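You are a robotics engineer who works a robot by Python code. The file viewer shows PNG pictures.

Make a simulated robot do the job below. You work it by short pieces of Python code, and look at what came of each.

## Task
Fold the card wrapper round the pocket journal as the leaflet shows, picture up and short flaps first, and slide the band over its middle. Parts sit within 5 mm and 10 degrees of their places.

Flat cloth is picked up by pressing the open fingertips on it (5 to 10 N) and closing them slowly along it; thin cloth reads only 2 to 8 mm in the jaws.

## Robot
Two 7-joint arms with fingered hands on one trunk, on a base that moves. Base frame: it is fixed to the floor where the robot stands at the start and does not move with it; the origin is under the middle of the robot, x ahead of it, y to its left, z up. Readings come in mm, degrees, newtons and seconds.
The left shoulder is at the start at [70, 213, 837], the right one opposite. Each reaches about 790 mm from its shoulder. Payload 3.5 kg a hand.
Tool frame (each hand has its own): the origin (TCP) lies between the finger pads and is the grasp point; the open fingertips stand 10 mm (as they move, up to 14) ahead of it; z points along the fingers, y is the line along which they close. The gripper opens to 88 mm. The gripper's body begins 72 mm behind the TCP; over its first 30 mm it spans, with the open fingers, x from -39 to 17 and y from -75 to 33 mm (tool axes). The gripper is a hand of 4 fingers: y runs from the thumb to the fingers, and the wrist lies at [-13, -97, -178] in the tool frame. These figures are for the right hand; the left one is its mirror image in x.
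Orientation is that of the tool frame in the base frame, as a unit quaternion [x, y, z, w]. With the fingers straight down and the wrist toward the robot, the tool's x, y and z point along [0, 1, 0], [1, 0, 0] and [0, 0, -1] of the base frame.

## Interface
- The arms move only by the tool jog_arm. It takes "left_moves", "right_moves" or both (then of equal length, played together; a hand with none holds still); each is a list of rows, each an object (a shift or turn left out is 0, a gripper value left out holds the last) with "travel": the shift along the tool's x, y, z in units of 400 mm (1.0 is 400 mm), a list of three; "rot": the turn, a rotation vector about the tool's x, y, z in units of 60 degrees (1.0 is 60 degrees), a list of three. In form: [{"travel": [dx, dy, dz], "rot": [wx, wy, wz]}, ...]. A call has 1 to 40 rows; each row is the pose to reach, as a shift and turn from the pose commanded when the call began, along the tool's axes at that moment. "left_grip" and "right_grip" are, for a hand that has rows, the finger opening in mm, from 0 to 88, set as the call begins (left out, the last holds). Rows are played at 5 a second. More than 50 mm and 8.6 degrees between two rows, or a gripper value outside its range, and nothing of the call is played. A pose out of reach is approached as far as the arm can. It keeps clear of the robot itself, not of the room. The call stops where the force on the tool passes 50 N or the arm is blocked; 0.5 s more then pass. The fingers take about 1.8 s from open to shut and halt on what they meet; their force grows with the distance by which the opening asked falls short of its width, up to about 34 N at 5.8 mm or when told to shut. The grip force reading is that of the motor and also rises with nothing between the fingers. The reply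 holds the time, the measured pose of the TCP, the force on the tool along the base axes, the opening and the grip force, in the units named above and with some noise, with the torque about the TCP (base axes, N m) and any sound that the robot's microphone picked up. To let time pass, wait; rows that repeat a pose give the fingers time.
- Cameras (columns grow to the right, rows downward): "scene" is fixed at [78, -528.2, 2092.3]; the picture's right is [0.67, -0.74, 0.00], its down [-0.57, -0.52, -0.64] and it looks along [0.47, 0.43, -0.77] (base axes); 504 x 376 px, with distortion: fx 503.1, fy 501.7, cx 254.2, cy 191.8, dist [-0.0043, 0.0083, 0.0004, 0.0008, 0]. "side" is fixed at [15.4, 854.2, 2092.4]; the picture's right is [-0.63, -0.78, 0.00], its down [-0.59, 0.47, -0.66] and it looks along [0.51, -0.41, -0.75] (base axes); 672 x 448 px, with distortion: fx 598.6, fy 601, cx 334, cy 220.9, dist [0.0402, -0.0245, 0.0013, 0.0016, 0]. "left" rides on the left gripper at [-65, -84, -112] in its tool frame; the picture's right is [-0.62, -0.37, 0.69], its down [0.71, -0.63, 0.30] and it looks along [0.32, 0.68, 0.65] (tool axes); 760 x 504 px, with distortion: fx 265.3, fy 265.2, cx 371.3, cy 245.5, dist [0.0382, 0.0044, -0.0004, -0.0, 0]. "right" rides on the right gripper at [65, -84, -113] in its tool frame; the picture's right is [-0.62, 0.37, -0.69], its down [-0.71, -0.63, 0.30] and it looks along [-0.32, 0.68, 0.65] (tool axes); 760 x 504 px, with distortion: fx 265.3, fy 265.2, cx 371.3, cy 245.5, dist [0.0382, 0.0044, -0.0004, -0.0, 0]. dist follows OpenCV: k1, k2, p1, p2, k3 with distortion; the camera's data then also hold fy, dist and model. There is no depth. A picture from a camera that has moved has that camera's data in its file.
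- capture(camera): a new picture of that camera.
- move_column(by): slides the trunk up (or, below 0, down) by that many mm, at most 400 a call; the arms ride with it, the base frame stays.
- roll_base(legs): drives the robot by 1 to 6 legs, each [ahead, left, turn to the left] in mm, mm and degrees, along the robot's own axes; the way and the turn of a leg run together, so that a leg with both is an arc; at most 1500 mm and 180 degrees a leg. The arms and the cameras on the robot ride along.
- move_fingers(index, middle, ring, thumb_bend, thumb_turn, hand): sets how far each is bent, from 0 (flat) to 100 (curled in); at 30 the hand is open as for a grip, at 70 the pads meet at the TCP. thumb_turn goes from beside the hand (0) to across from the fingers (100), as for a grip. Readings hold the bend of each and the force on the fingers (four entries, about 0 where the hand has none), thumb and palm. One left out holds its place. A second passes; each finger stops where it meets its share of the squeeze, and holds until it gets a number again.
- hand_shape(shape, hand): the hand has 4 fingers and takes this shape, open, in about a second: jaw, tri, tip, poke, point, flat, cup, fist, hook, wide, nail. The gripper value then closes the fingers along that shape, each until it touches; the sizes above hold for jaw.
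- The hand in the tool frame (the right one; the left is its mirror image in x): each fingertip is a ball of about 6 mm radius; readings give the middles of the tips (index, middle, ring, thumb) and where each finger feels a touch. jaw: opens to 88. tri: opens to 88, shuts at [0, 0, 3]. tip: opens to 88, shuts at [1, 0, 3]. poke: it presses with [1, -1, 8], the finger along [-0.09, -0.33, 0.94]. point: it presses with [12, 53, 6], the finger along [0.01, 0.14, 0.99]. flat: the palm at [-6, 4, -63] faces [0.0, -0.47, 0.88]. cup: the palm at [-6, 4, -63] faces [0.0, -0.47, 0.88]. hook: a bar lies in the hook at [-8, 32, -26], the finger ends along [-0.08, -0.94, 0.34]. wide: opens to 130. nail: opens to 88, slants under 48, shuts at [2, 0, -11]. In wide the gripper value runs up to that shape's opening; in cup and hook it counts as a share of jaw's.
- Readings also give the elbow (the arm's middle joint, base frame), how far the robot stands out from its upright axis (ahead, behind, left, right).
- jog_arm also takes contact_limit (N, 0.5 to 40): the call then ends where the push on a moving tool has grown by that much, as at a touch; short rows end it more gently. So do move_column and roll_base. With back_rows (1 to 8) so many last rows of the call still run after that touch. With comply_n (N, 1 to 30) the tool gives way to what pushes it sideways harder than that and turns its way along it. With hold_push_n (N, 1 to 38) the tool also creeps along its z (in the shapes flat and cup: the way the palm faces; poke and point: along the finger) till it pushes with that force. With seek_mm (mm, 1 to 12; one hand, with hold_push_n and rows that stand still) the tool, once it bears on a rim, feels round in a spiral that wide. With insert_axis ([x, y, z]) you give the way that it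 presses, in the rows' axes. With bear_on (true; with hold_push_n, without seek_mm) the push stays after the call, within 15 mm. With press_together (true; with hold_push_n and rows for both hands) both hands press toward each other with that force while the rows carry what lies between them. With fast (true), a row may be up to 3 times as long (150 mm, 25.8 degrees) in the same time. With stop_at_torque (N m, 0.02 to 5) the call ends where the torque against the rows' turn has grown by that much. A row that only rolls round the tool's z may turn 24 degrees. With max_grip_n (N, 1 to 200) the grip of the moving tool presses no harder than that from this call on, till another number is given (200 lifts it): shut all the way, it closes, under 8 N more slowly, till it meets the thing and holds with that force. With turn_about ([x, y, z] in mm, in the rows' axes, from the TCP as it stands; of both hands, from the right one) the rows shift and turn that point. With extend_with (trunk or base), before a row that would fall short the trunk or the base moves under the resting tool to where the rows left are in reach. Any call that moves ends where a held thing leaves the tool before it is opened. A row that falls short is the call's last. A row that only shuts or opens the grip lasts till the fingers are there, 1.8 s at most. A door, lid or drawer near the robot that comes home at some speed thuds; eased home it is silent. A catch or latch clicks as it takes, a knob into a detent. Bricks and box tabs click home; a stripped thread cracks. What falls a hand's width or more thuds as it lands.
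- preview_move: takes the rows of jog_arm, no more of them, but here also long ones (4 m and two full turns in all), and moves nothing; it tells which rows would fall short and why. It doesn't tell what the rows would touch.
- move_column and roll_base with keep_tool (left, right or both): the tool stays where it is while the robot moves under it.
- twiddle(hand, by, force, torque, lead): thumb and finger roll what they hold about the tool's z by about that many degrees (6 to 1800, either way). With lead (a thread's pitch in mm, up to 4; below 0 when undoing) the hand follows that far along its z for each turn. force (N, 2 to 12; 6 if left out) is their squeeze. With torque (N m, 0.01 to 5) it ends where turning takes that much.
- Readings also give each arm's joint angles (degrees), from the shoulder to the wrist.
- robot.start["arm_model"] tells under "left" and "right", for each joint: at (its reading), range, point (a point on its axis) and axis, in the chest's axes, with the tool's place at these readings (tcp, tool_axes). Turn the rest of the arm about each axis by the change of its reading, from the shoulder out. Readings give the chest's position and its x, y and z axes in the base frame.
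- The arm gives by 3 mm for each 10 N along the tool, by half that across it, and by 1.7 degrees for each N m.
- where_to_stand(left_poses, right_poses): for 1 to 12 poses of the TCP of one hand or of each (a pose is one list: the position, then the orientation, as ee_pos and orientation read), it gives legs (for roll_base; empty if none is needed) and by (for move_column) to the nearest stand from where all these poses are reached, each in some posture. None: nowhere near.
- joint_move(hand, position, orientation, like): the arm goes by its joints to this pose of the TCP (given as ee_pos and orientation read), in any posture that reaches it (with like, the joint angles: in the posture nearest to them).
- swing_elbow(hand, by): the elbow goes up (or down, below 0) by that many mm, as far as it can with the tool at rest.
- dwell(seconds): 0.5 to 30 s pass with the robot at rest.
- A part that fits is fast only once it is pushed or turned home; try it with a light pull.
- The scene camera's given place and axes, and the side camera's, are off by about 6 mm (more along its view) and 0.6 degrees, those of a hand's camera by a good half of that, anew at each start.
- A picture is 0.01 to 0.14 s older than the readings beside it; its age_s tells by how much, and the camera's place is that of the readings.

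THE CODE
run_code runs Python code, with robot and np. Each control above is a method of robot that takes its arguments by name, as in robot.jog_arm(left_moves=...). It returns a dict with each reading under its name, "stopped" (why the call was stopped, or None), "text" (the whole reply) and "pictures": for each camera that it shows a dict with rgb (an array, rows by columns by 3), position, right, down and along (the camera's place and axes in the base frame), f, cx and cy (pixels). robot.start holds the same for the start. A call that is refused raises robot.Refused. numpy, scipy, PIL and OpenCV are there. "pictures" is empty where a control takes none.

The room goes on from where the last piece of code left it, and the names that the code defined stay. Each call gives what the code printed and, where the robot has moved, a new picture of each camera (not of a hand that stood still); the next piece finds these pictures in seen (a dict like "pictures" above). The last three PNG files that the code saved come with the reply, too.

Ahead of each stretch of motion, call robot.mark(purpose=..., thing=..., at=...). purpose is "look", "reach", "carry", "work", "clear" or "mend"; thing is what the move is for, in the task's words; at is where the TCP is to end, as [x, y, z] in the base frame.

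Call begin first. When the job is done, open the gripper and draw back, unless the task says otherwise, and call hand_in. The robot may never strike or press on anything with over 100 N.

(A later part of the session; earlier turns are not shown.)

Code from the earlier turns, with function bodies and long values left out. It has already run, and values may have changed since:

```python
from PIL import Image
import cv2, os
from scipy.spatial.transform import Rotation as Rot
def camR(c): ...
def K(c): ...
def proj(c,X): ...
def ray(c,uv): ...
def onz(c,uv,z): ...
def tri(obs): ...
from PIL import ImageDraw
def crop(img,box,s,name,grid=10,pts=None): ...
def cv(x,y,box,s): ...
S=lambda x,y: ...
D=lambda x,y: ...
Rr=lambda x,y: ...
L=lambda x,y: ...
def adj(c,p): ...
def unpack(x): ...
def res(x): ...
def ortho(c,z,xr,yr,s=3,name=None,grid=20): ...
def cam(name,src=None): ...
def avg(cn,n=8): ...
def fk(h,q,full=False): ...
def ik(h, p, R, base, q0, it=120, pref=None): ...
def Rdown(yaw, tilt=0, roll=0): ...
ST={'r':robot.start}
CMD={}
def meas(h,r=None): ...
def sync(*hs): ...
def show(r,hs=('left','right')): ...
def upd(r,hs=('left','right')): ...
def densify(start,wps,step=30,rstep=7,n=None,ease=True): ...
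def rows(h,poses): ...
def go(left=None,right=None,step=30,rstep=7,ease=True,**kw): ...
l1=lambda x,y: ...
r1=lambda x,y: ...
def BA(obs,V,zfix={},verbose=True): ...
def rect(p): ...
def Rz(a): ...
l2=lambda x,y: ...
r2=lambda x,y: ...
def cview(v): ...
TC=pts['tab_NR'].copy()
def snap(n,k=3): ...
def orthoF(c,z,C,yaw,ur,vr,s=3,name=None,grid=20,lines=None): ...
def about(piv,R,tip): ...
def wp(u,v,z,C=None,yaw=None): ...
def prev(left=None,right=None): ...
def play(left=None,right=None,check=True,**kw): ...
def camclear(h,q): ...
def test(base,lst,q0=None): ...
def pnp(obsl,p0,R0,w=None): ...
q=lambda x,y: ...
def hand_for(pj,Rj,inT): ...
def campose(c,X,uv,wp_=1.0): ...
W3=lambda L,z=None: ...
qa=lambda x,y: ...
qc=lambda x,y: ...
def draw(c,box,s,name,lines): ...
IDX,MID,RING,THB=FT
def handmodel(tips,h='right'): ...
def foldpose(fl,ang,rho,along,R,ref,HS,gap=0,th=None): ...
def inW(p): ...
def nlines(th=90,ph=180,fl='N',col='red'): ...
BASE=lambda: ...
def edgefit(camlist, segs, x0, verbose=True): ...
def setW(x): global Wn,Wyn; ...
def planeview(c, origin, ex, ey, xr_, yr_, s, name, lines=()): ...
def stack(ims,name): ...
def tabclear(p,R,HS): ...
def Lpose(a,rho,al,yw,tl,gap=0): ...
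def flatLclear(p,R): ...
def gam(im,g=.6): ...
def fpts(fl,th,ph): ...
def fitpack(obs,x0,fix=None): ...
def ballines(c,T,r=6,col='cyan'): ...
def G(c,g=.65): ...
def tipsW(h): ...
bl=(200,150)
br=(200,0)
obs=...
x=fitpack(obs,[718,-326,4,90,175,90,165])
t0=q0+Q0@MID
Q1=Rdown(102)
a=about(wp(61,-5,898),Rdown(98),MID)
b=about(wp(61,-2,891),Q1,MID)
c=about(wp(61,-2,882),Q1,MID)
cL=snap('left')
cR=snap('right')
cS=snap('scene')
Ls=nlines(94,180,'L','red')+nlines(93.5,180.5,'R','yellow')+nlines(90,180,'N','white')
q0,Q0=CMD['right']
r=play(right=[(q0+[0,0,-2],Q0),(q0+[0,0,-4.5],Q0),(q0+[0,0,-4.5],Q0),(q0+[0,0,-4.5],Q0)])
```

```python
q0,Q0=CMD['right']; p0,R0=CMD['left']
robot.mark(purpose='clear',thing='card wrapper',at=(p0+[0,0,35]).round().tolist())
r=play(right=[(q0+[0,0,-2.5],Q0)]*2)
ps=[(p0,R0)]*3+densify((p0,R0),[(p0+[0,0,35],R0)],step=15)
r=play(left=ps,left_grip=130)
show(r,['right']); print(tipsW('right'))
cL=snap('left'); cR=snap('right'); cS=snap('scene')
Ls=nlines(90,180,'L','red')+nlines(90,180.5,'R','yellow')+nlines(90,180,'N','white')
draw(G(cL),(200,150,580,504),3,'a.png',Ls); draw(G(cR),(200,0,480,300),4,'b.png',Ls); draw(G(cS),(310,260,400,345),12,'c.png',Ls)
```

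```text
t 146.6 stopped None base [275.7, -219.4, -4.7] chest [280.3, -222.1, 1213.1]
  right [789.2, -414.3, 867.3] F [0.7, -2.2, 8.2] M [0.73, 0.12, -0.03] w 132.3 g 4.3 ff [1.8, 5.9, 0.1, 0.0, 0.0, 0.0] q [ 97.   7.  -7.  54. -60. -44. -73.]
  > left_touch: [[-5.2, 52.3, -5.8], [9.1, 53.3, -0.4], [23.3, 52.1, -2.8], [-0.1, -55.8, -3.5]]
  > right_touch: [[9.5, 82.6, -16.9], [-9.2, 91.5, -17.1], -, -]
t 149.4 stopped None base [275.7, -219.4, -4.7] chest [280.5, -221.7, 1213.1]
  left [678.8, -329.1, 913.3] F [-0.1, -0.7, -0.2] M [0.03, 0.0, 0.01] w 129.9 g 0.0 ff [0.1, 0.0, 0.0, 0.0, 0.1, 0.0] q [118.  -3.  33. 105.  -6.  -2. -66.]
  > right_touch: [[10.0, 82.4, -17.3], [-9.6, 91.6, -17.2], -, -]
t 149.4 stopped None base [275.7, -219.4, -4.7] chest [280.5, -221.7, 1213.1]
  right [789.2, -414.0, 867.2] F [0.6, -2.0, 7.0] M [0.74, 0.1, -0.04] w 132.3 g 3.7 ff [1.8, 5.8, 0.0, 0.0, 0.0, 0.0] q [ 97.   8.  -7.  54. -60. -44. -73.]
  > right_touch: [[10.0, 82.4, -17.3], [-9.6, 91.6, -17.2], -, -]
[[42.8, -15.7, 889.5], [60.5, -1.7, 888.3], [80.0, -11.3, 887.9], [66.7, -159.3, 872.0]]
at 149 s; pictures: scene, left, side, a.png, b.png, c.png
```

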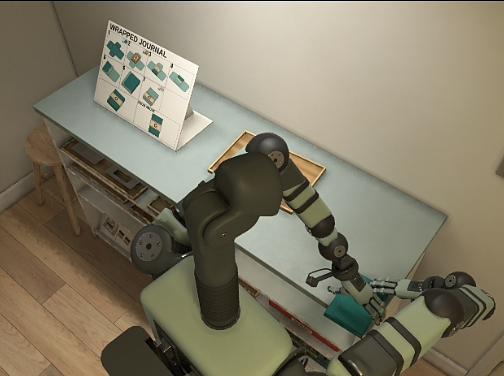

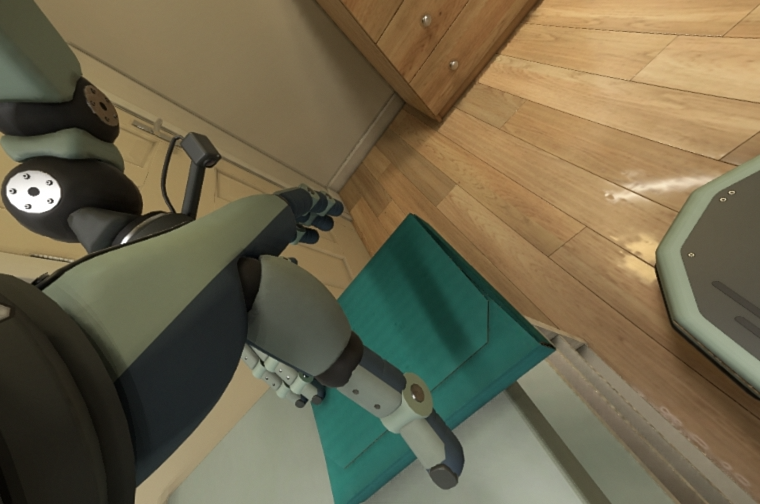

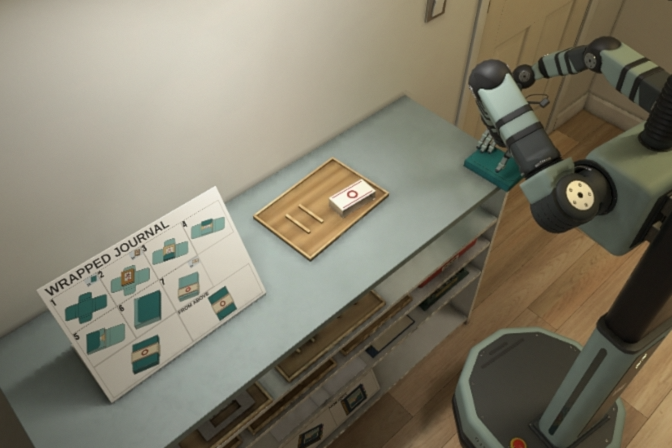

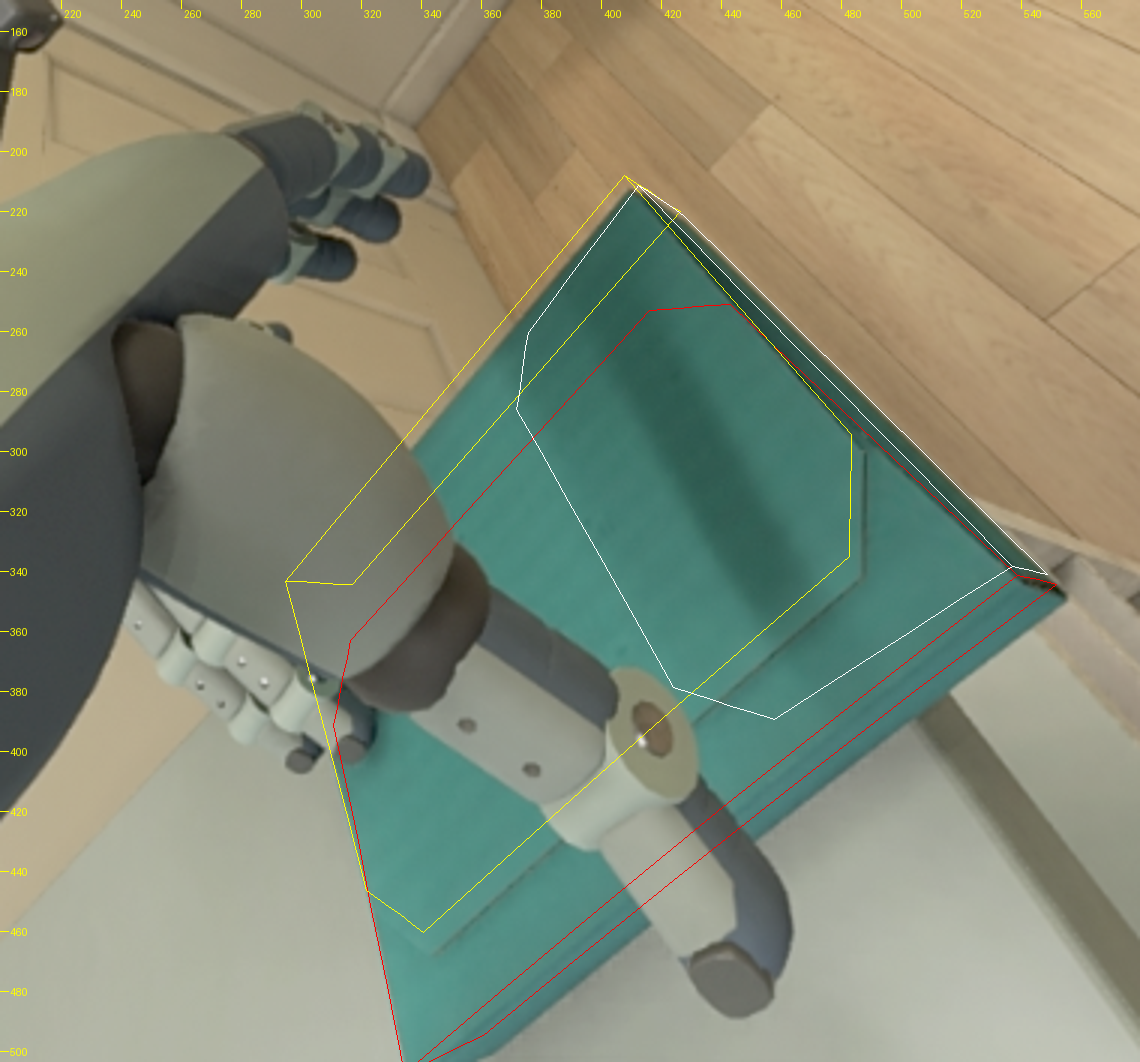

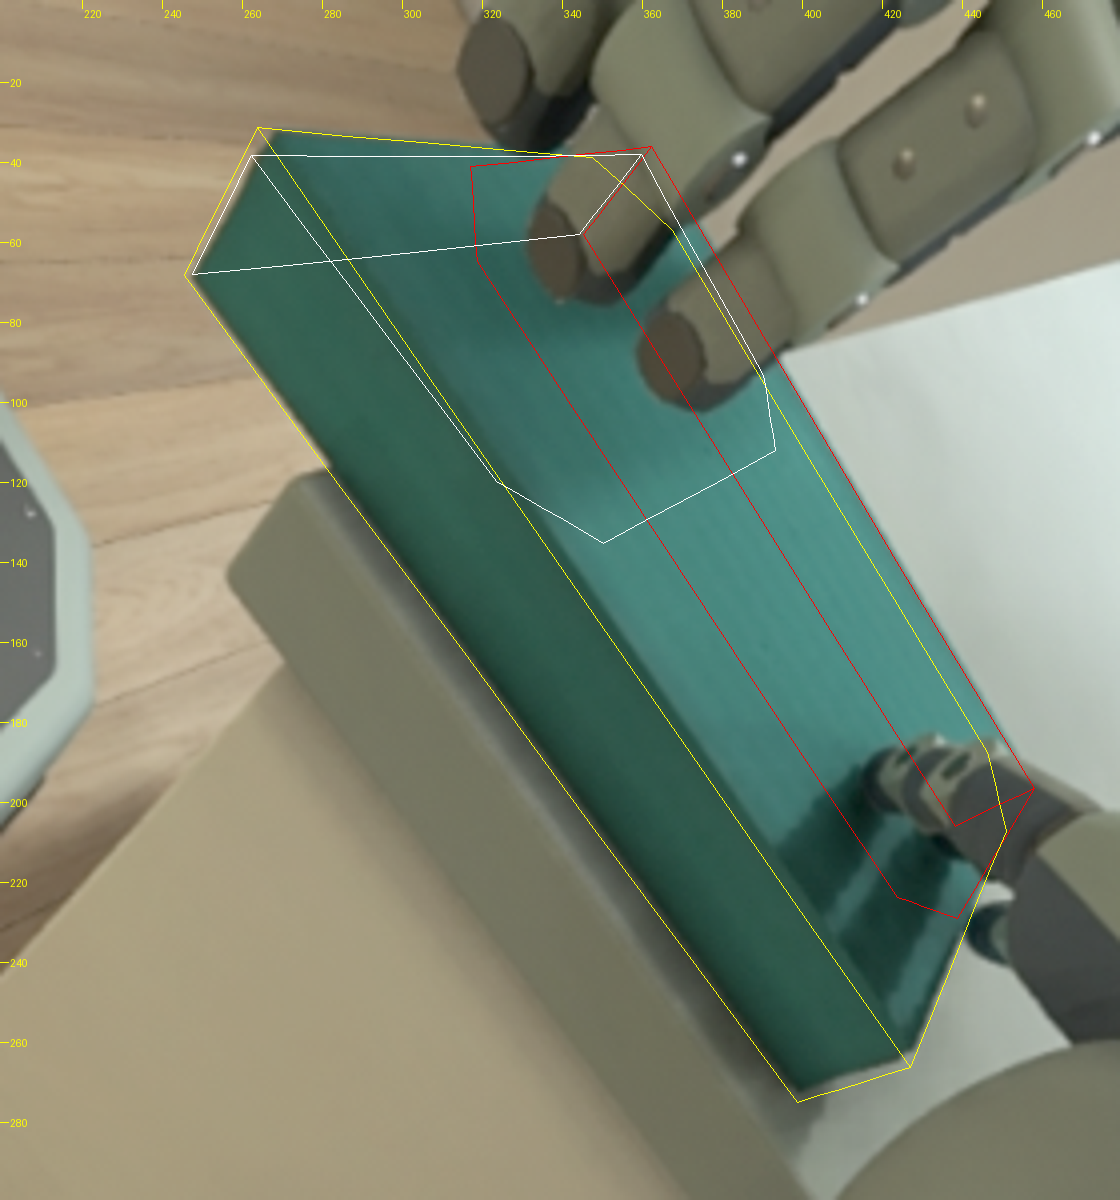

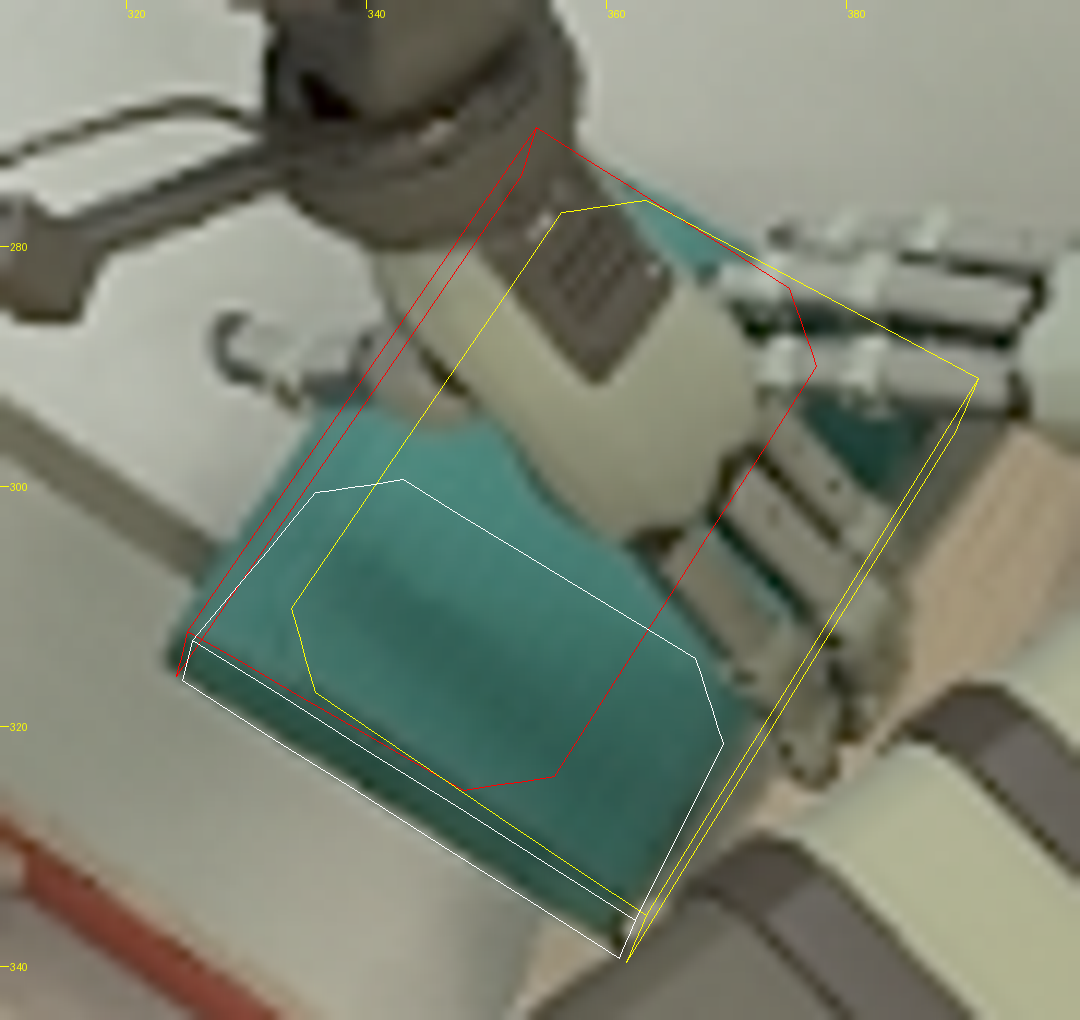

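```python
Rb_=Rdown(-90.2); pb=np.array([869.2,96.8,887.])
robot.mark(purpose='reach',thing='band',at=pb.round().tolist())
r=go(left=[(np.array([700,-220,940.]),Rdown(-88)),(np.array([835,30,945.]),Rb_),(np.array([868,94,928.]),Rb_),(pb+[0,0,22],Rb_)],step=42)
show(r,['right'])
cL=snap('left'); cD=snap('side'); cS=snap('scene'); cR=snap('right')
def boxlines(p,R,col='red',L=59.8,W=118.4,H=31):
    P=lambda a,b,c: p+R@np.array([a*L/2,b*W/2,c])
    out=[([P(-1,-1,0),P(1,-1,0),P(1,1,0),P(-1,1,0),P(-1,-1,0)],col),([P(-1,-1,0),P(-1,-1,-H),P(-1,1,-H),P(-1,1,0)],col),([P(1,1,0),P(1,1,-H),P(-1,1,-H)],col),([P(1,-1,0),P(1,-1,-H),P(-1,-1,-H)],col)]
    return out
Bp=np.array([879.2,95.7,898.]); BR=Rz(-0.2)
p,R=meas('left'); T=np.array([p+R@np.array(t) for t in ST['r']['left_fingertips']]); print(T.round(1))
draw(G(cL,.8),(240,160,560,504),3.2,'a.png',boxlines(Bp,BR)+ballines(cL,T))
print(np.degrees(Rot.from_matrix(R@CMD['left'][1].T).as_rotvec()).round(2), (p-CMD['left'][0]).round(1))
```

```text
t 153.4 stopped None base [275.7, -219.3, -4.7] chest [281.2, -219.6, 1212.4]
  left [870.4, 95.4, 913.9] F [0.4, -0.3, 0.3] M [0.01, -0.01, 0.0] w 129.9 g 0.0 ff [0.0, 0.0, 0.1, 0.0, 0.0, 0.0] q [ 96.  37.  21.  40. -23. -72. -96.]
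  > right_touch: [[10.1, 82.0, -17.3], [-8.1, 93.4, -17.1], -, -]
t 153.4 stopped None base [275.7, -219.3, -4.7] chest [281.2, -219.6, 1212.4]
  right [789.3, -412.9, 866.8] F [0.2, -2.0, 8.2] M [0.67, 0.12, 0.01] w 132.8 g 3.3 ff [1.2, 6.3, 0.1, 0.1, 0.0, 0.0] q [ 97.   8.  -7.  54. -60. -44. -73.]
  > right_touch: [[10.1, 82.0, -17.3], [-8.1, 93.4, -17.1], -, -]
[[864.4  25.2 925.7]
 [878.9  24.1 924.4]
 [893.3  24.1 926.9]
 [871.  165.4 928.4]]
[ 0.8  0.1 -0. ] [ 1.2 -1.4  4.9]
at 153 s; pictures: scene, left, side, a.png
```

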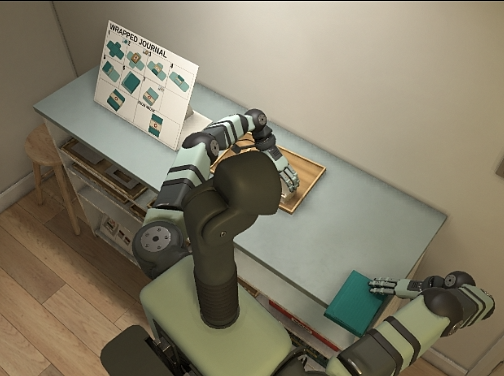

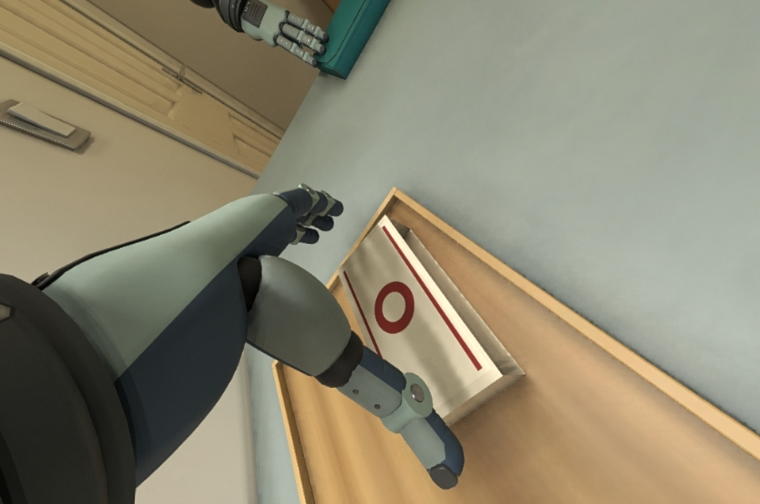

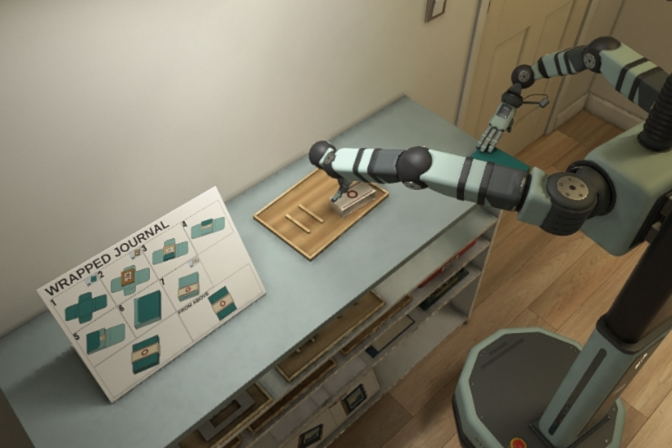

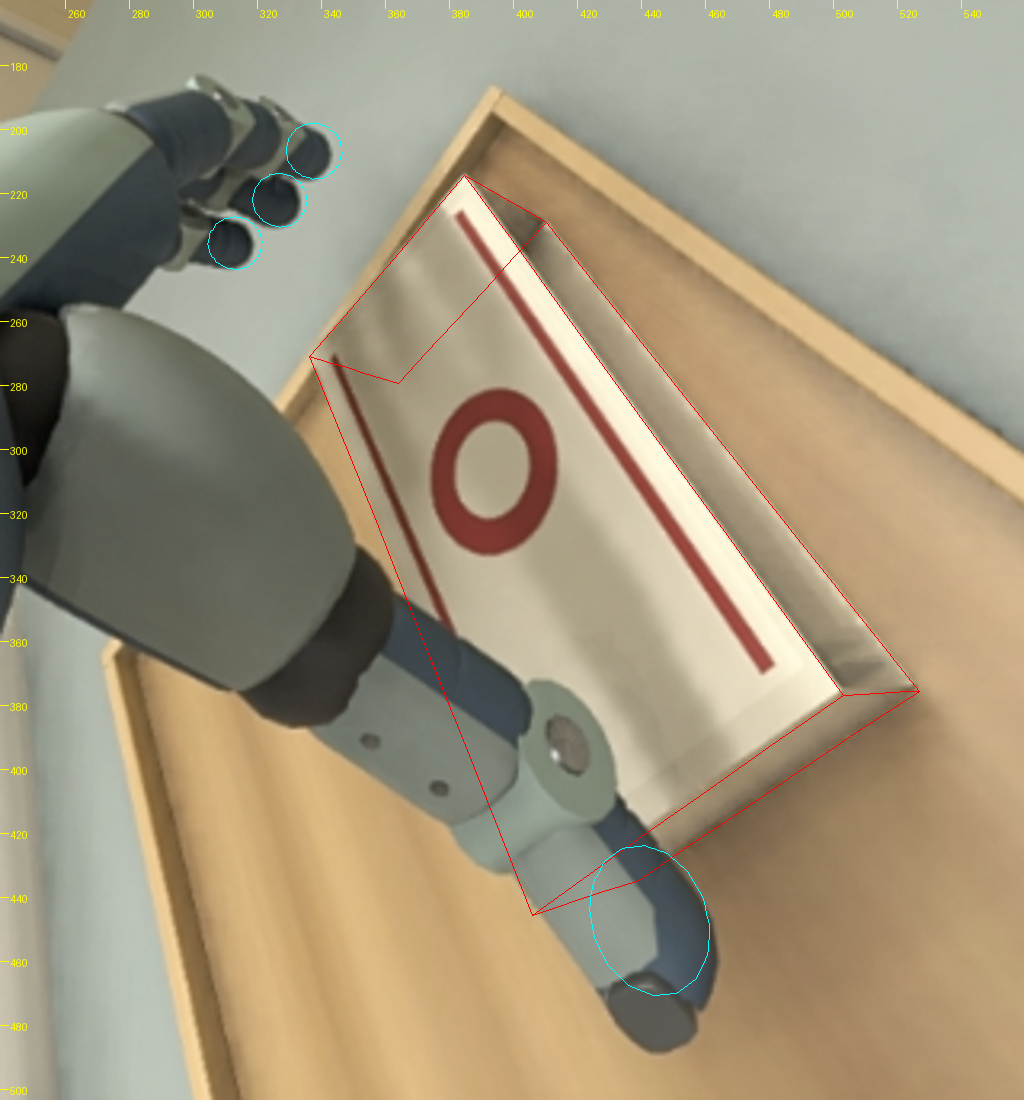

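```python
p0,R0=CMD['left']
p1=p0+np.array([-1.0,1.4,-25.0]); R1=Rdown(-90.2,0.6)
r=go(left=[(p1,R1)],step=9,contact_limit=4)
p,R=meas('left'); T=np.array([p+R@np.array(t) for t in ST['r']['left_fingertips']]); print(T.round(1))
print(np.degrees(Rot.from_matrix(R@Rb_.T).as_rotvec()).round(2), (p-pb).round(1))
cL=snap('left')
draw(G(cL,.8),(240,160,560,504),3.2,'a.png',boxlines(Bp,BR)+ballines(cL,T))
```

```text
t 155.1 stopped None base [275.7, -219.3, -4.7] chest [281.2, -219.6, 1212.4]
  left [869.5, 97.7, 889.0] F [0.1, -0.7, 0.2] M [-0.03, 0.01, -0.02] w 129.9 g 0.0 ff [0.1, 0.0, 0.0, 0.0, 0.1, 0.1] q [ 89.  36.  26.  34. -22. -73. -98.]
  > right_touch: [[9.9, 81.9, -19.0], [-9.3, 92.9, -17.1], -, -]
[[863.6  27.6 901.5]
 [878.   26.5 900. ]
 [892.5  26.5 902.3]
 [870.4 167.8 902.9]]
[ 0.3  0.8 -0.1] [0.3 0.9 2. ]
at 155 s; pictures: scene, left, side, a.png
```

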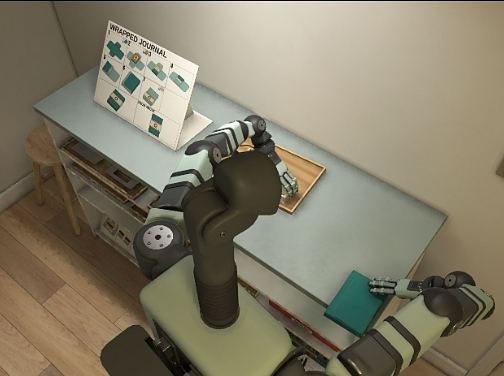

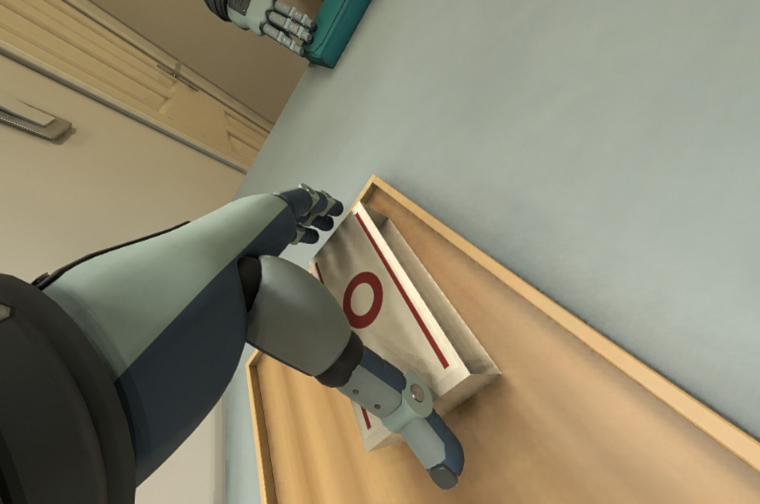

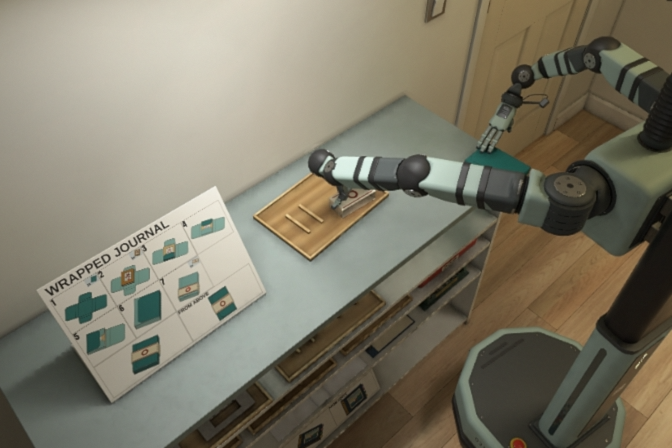

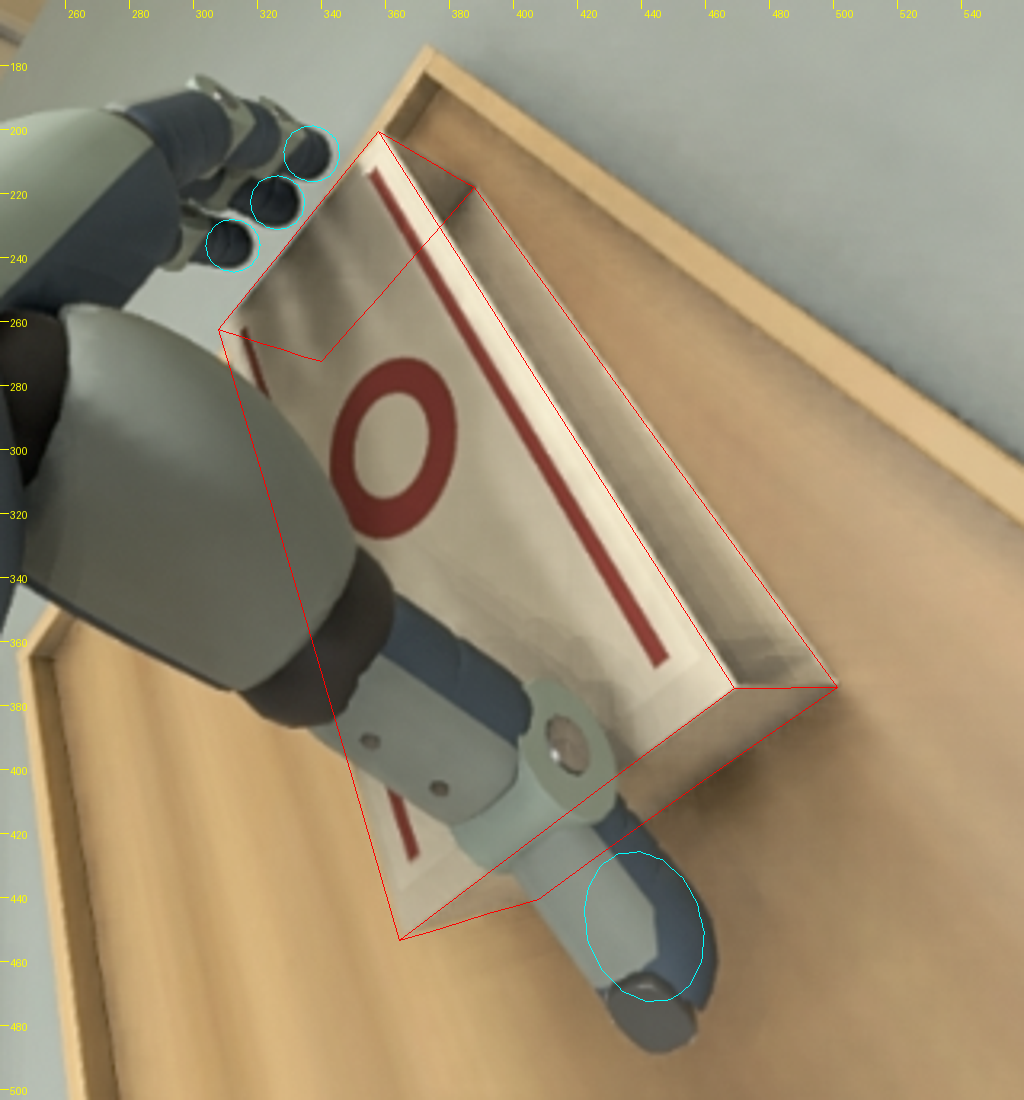

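```python
p0,R0=CMD['left']
p1=p0+np.array([0,-0.5,-3.2]); R1=Rot.from_rotvec(np.radians([-0.2,-0.5,0])).as_matrix()@R0
r=play(left=[(p1,R1)])
r=play(left=[(p1,R1)]*2,left_grip=100,max_grip_n=11)
p,R=meas('left'); T=np.array([p+R@np.array(t) for t in ST['r']['left_fingertips']]); print(T.round(1)); print(r['left_fingertips'])
cL=snap('left')
draw(G(cL,.8),(240,160,560,504),3.2,'a.png',boxlines(Bp,BR)+ballines(cL,T))
```

```text
t 155.7 stopped None base [275.7, -219.3, -4.7] chest [281.2, -219.4, 1212.4]
  left [870.6, 98.6, 886.7] F [-0.1, -0.4, 0.3] M [-0.02, 0.04, 0.02] w 129.9 g 0.1 ff [0.0, 0.0, 0.0, 0.1, 0.0, 0.1] q [ 89.  37.  26.  34. -22. -72. -98.]
  > right_touch: [[10.0, 82.5, -18.6], [-8.7, 92.4, -18.1], -, -]
t 157.0 stopped None base [275.7, -219.3, -4.7] chest [280.7, -219.9, 1212.4]
  left [870.8, 97.7, 888.1] F [-0.8, 0.0, 3.6] M [0.15, -0.04, 0.0] w 120.5 g 5.5 ff [2.3, 1.4, 0.2, 0.1, 4.4, 0.1] q [ 89.  37.  26.  34. -22. -72. -98.]
  > left_touch: [[-5.1, 58.6, -8.8], [9.3, 59.1, -5.9], -, [-0.5, -60.1, -9.1]]
  > right_touch: [[9.7, 82.1, -17.2], [-8.3, 93.1, -16.3], -, -]
[[865.6  33.7 895.1]
 [879.7  33.2 893.5]
 [893.9  33.4 895.9]
 [870.9 163.1 897.1]]
[[-4.9, 64.0, -7.5], [9.2, 64.4, -5.9], [23.4, 64.1, -8.3], [-0.2, -65.5, -8.5]]
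at 157 s; pictures: scene, left, side, a.png
```

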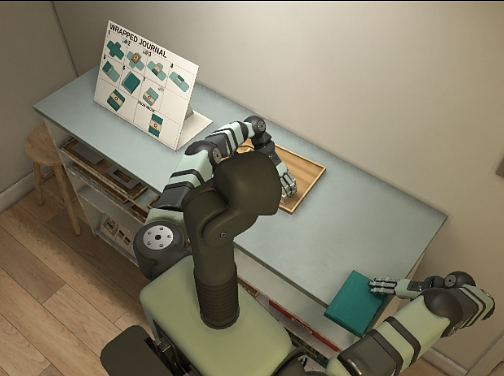

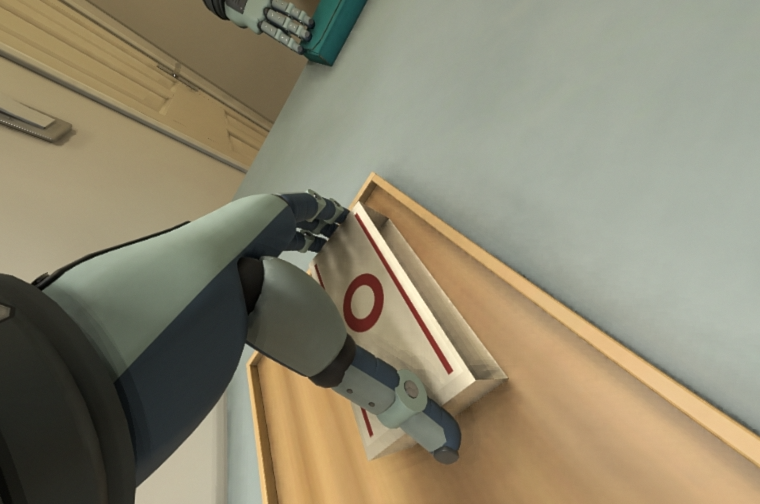

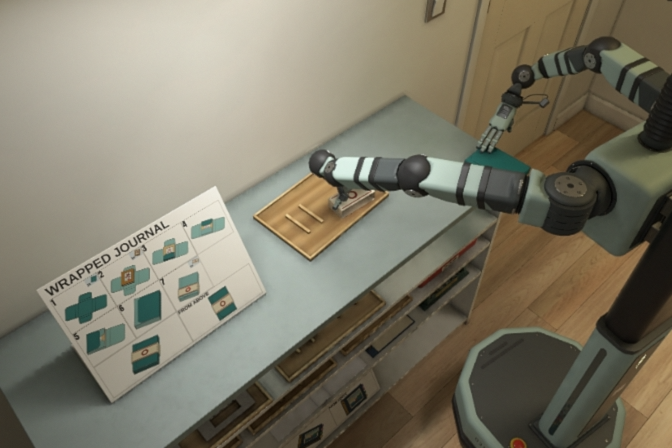

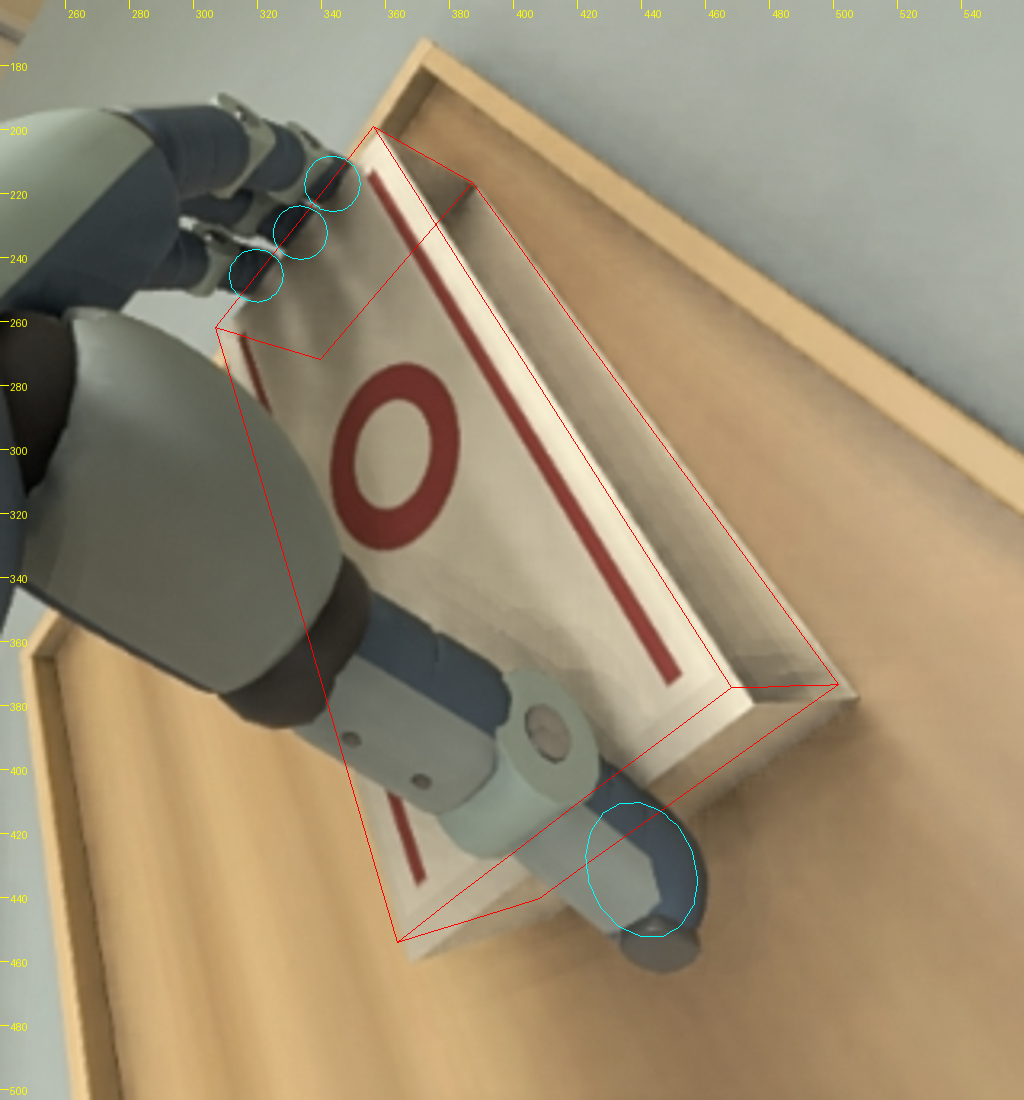

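```python
p0,R0=CMD['left']
robot.mark(purpose='carry',thing='band',at=wp(-125,0,880).round().tolist())
r=play(left=[(p0+[0,0,z],R0) for z in (1.5,4,8,14,22,29,32)])
print(r['left_fingertips'])
cL=snap('left'); p,R=meas('left')
crop(gam(cL['rgb'],.8),(290,180,540,480),4,'a.png',10)
```

```text
t 158.7 stopped stopped in row 6 (left hand): the held thing left the tool; the commanded pose is now the measured one base [275.7, -219.3, -4.7] chest [281.6, -221.6, 1212.8]
  left [869.8, 96.6, 903.1] F [-0.2, -0.6, 0.5] M [0.02, 0.0, -0.02] w 105.6 g 5.0 ff [0.0, 0.0, 0.1, 0.1, 0.0, 0.0] q [ 94.  37.  23.  39. -23. -72. -96.]
  > right_touch: [-, [-7.5, 91.9, -15.5], -, -]
[[-4.9, 57.3, -1.9], [9.2, 57.0, -1.2], [23.5, 58.6, -3.9], [-0.6, -57.8, -2.5]]
at 159 s; pictures: scene, left, side, a.png
```

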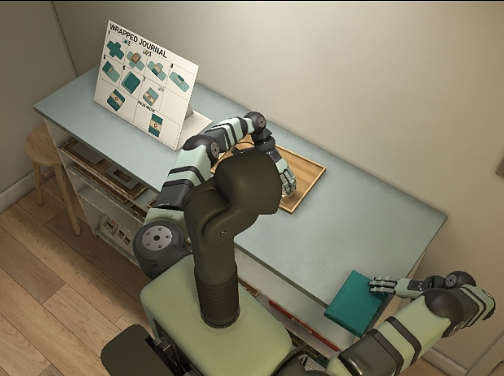

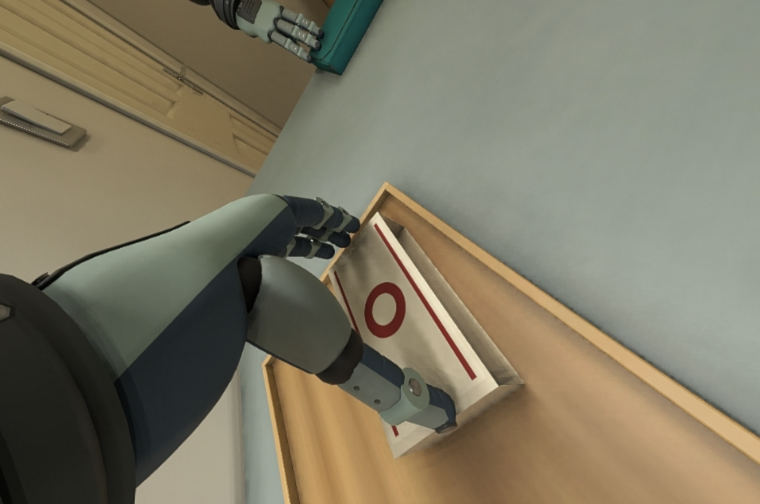

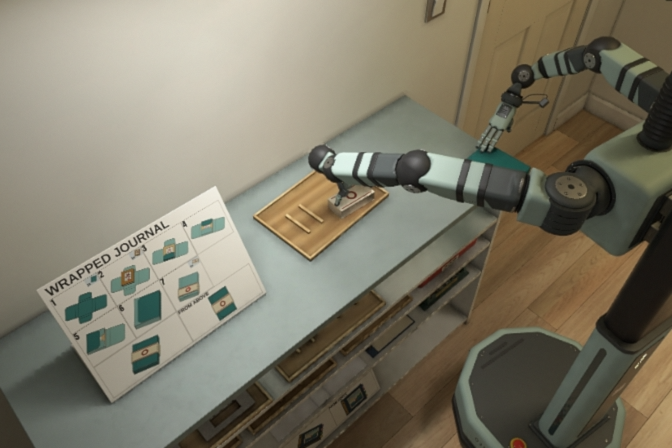

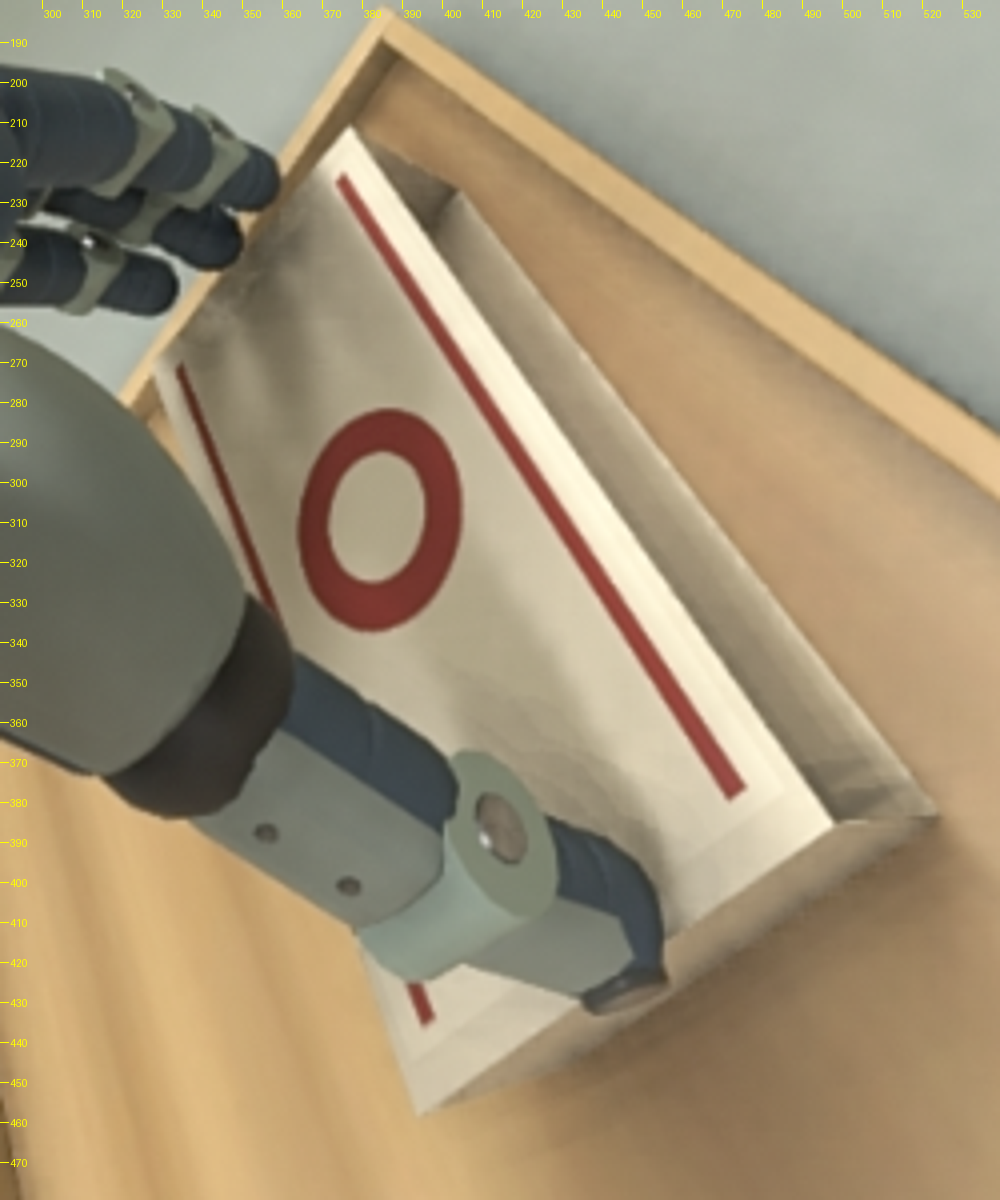

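```python
show(ST['r'],['right']); print(tipsW('right'))
def toolview(c,h,x,yr,zr,s=6,name=None,pts=None,pose=None):
    p,R=pose or meas(h)
    ys=np.arange(yr[0],yr[1],1/s); zs=np.arange(zr[0],zr[1],1/s); Y,Z=np.meshgrid(ys,zs)
    Pw=np.c_[np.full(Y.size,x),Y.ravel(),Z.ravel()]@R.T+p
    Yc=(Pw-c['position'])@camR(c).T; xn=Yc[:,0]/Yc[:,2];yn=Yc[:,1]/Yc[:,2];r2=xn*xn+yn*yn;k1,k2,p1,p2,k3=c['dist'];f=1+k1*r2+k2*r2*r2
    u=c['f']*(xn*f)+c['cx'];v=c['fy']*(yn*f)+c['cy']
    im=cv2.remap(np.ascontiguousarray(c['rgb']),u.reshape(Y.shape).astype('f4'),v.reshape(Y.shape).astype('f4'),cv2.INTER_CUBIC)
    im=Image.fromarray(gam(im)); d=ImageDraw.Draw(im,'RGBA')
    for y in range(int(np.ceil(yr[0]/10))*10,int(yr[1]),10): r=(y-yr[0])*s; d.line([r,0,r,im.height],fill=(255,255,0,60)); d.text((r+2,2),str(y),fill='yellow')
    for z in range(int(np.ceil(zr[0]/10))*10,int(zr[1]),10): r=(z-zr[0])*s; d.line([0,r,im.width,r],fill=(255,255,0,60)); d.text((2,r-10),str(z),fill='yellow')
    for y,z in (pts or []): d.ellipse([(y-6-yr[0])*s,(z-6-zr[0])*s,(y+6-yr[0])*s,(z+6-zr[0])*s],outline='cyan')
    if name: im.save(name)
    return im
ft=ST['r']['left_fingertips']
stack([toolview(cL,'left',-1,(-100,100),(-80,20),6,pts=[ft[3][1:]]),toolview(cL,'left',-5,(-100,100),(-80,20),6,pts=[ft[0][1:]])],'a.png')
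cR=snap('right'); cS=snap('scene')
Ls=nlines(90,180,'L','red')+nlines(90,180.5,'R','yellow')+nlines(90,180,'N','white')
draw(G(cR),(200,0,480,300),4,'b.png',Ls); draw(G(cS),(310,260,400,345),12,'c.png',Ls)
```

```text
t 158.7 stopped stopped in row 6 (left hand): the held thing left the tool; the commanded pose is now the measured one base [275.7, -219.3, -4.7] chest [281.6, -221.6, 1212.8]
  right [789.4, -411.6, 868.2] F [0.2, 0.3, 2.5] M [0.24, 0.01, 0.03] w 131.4 g 1.0 ff [0.3, 2.7, 0.0, 0.0, 0.0, 0.1] q [ 97.   8.  -6.  54. -60. -44. -73.]
  > right_touch: [-, [-7.5, 91.9, -15.5], -, -]
[[43.1, -13.8, 891.2], [60.5, -1.4, 890.0], [80.1, -9.1, 889.7], [67.4, -156.9, 872.4]]
at 159 s; pictures: a.png, b.png, c.png
```

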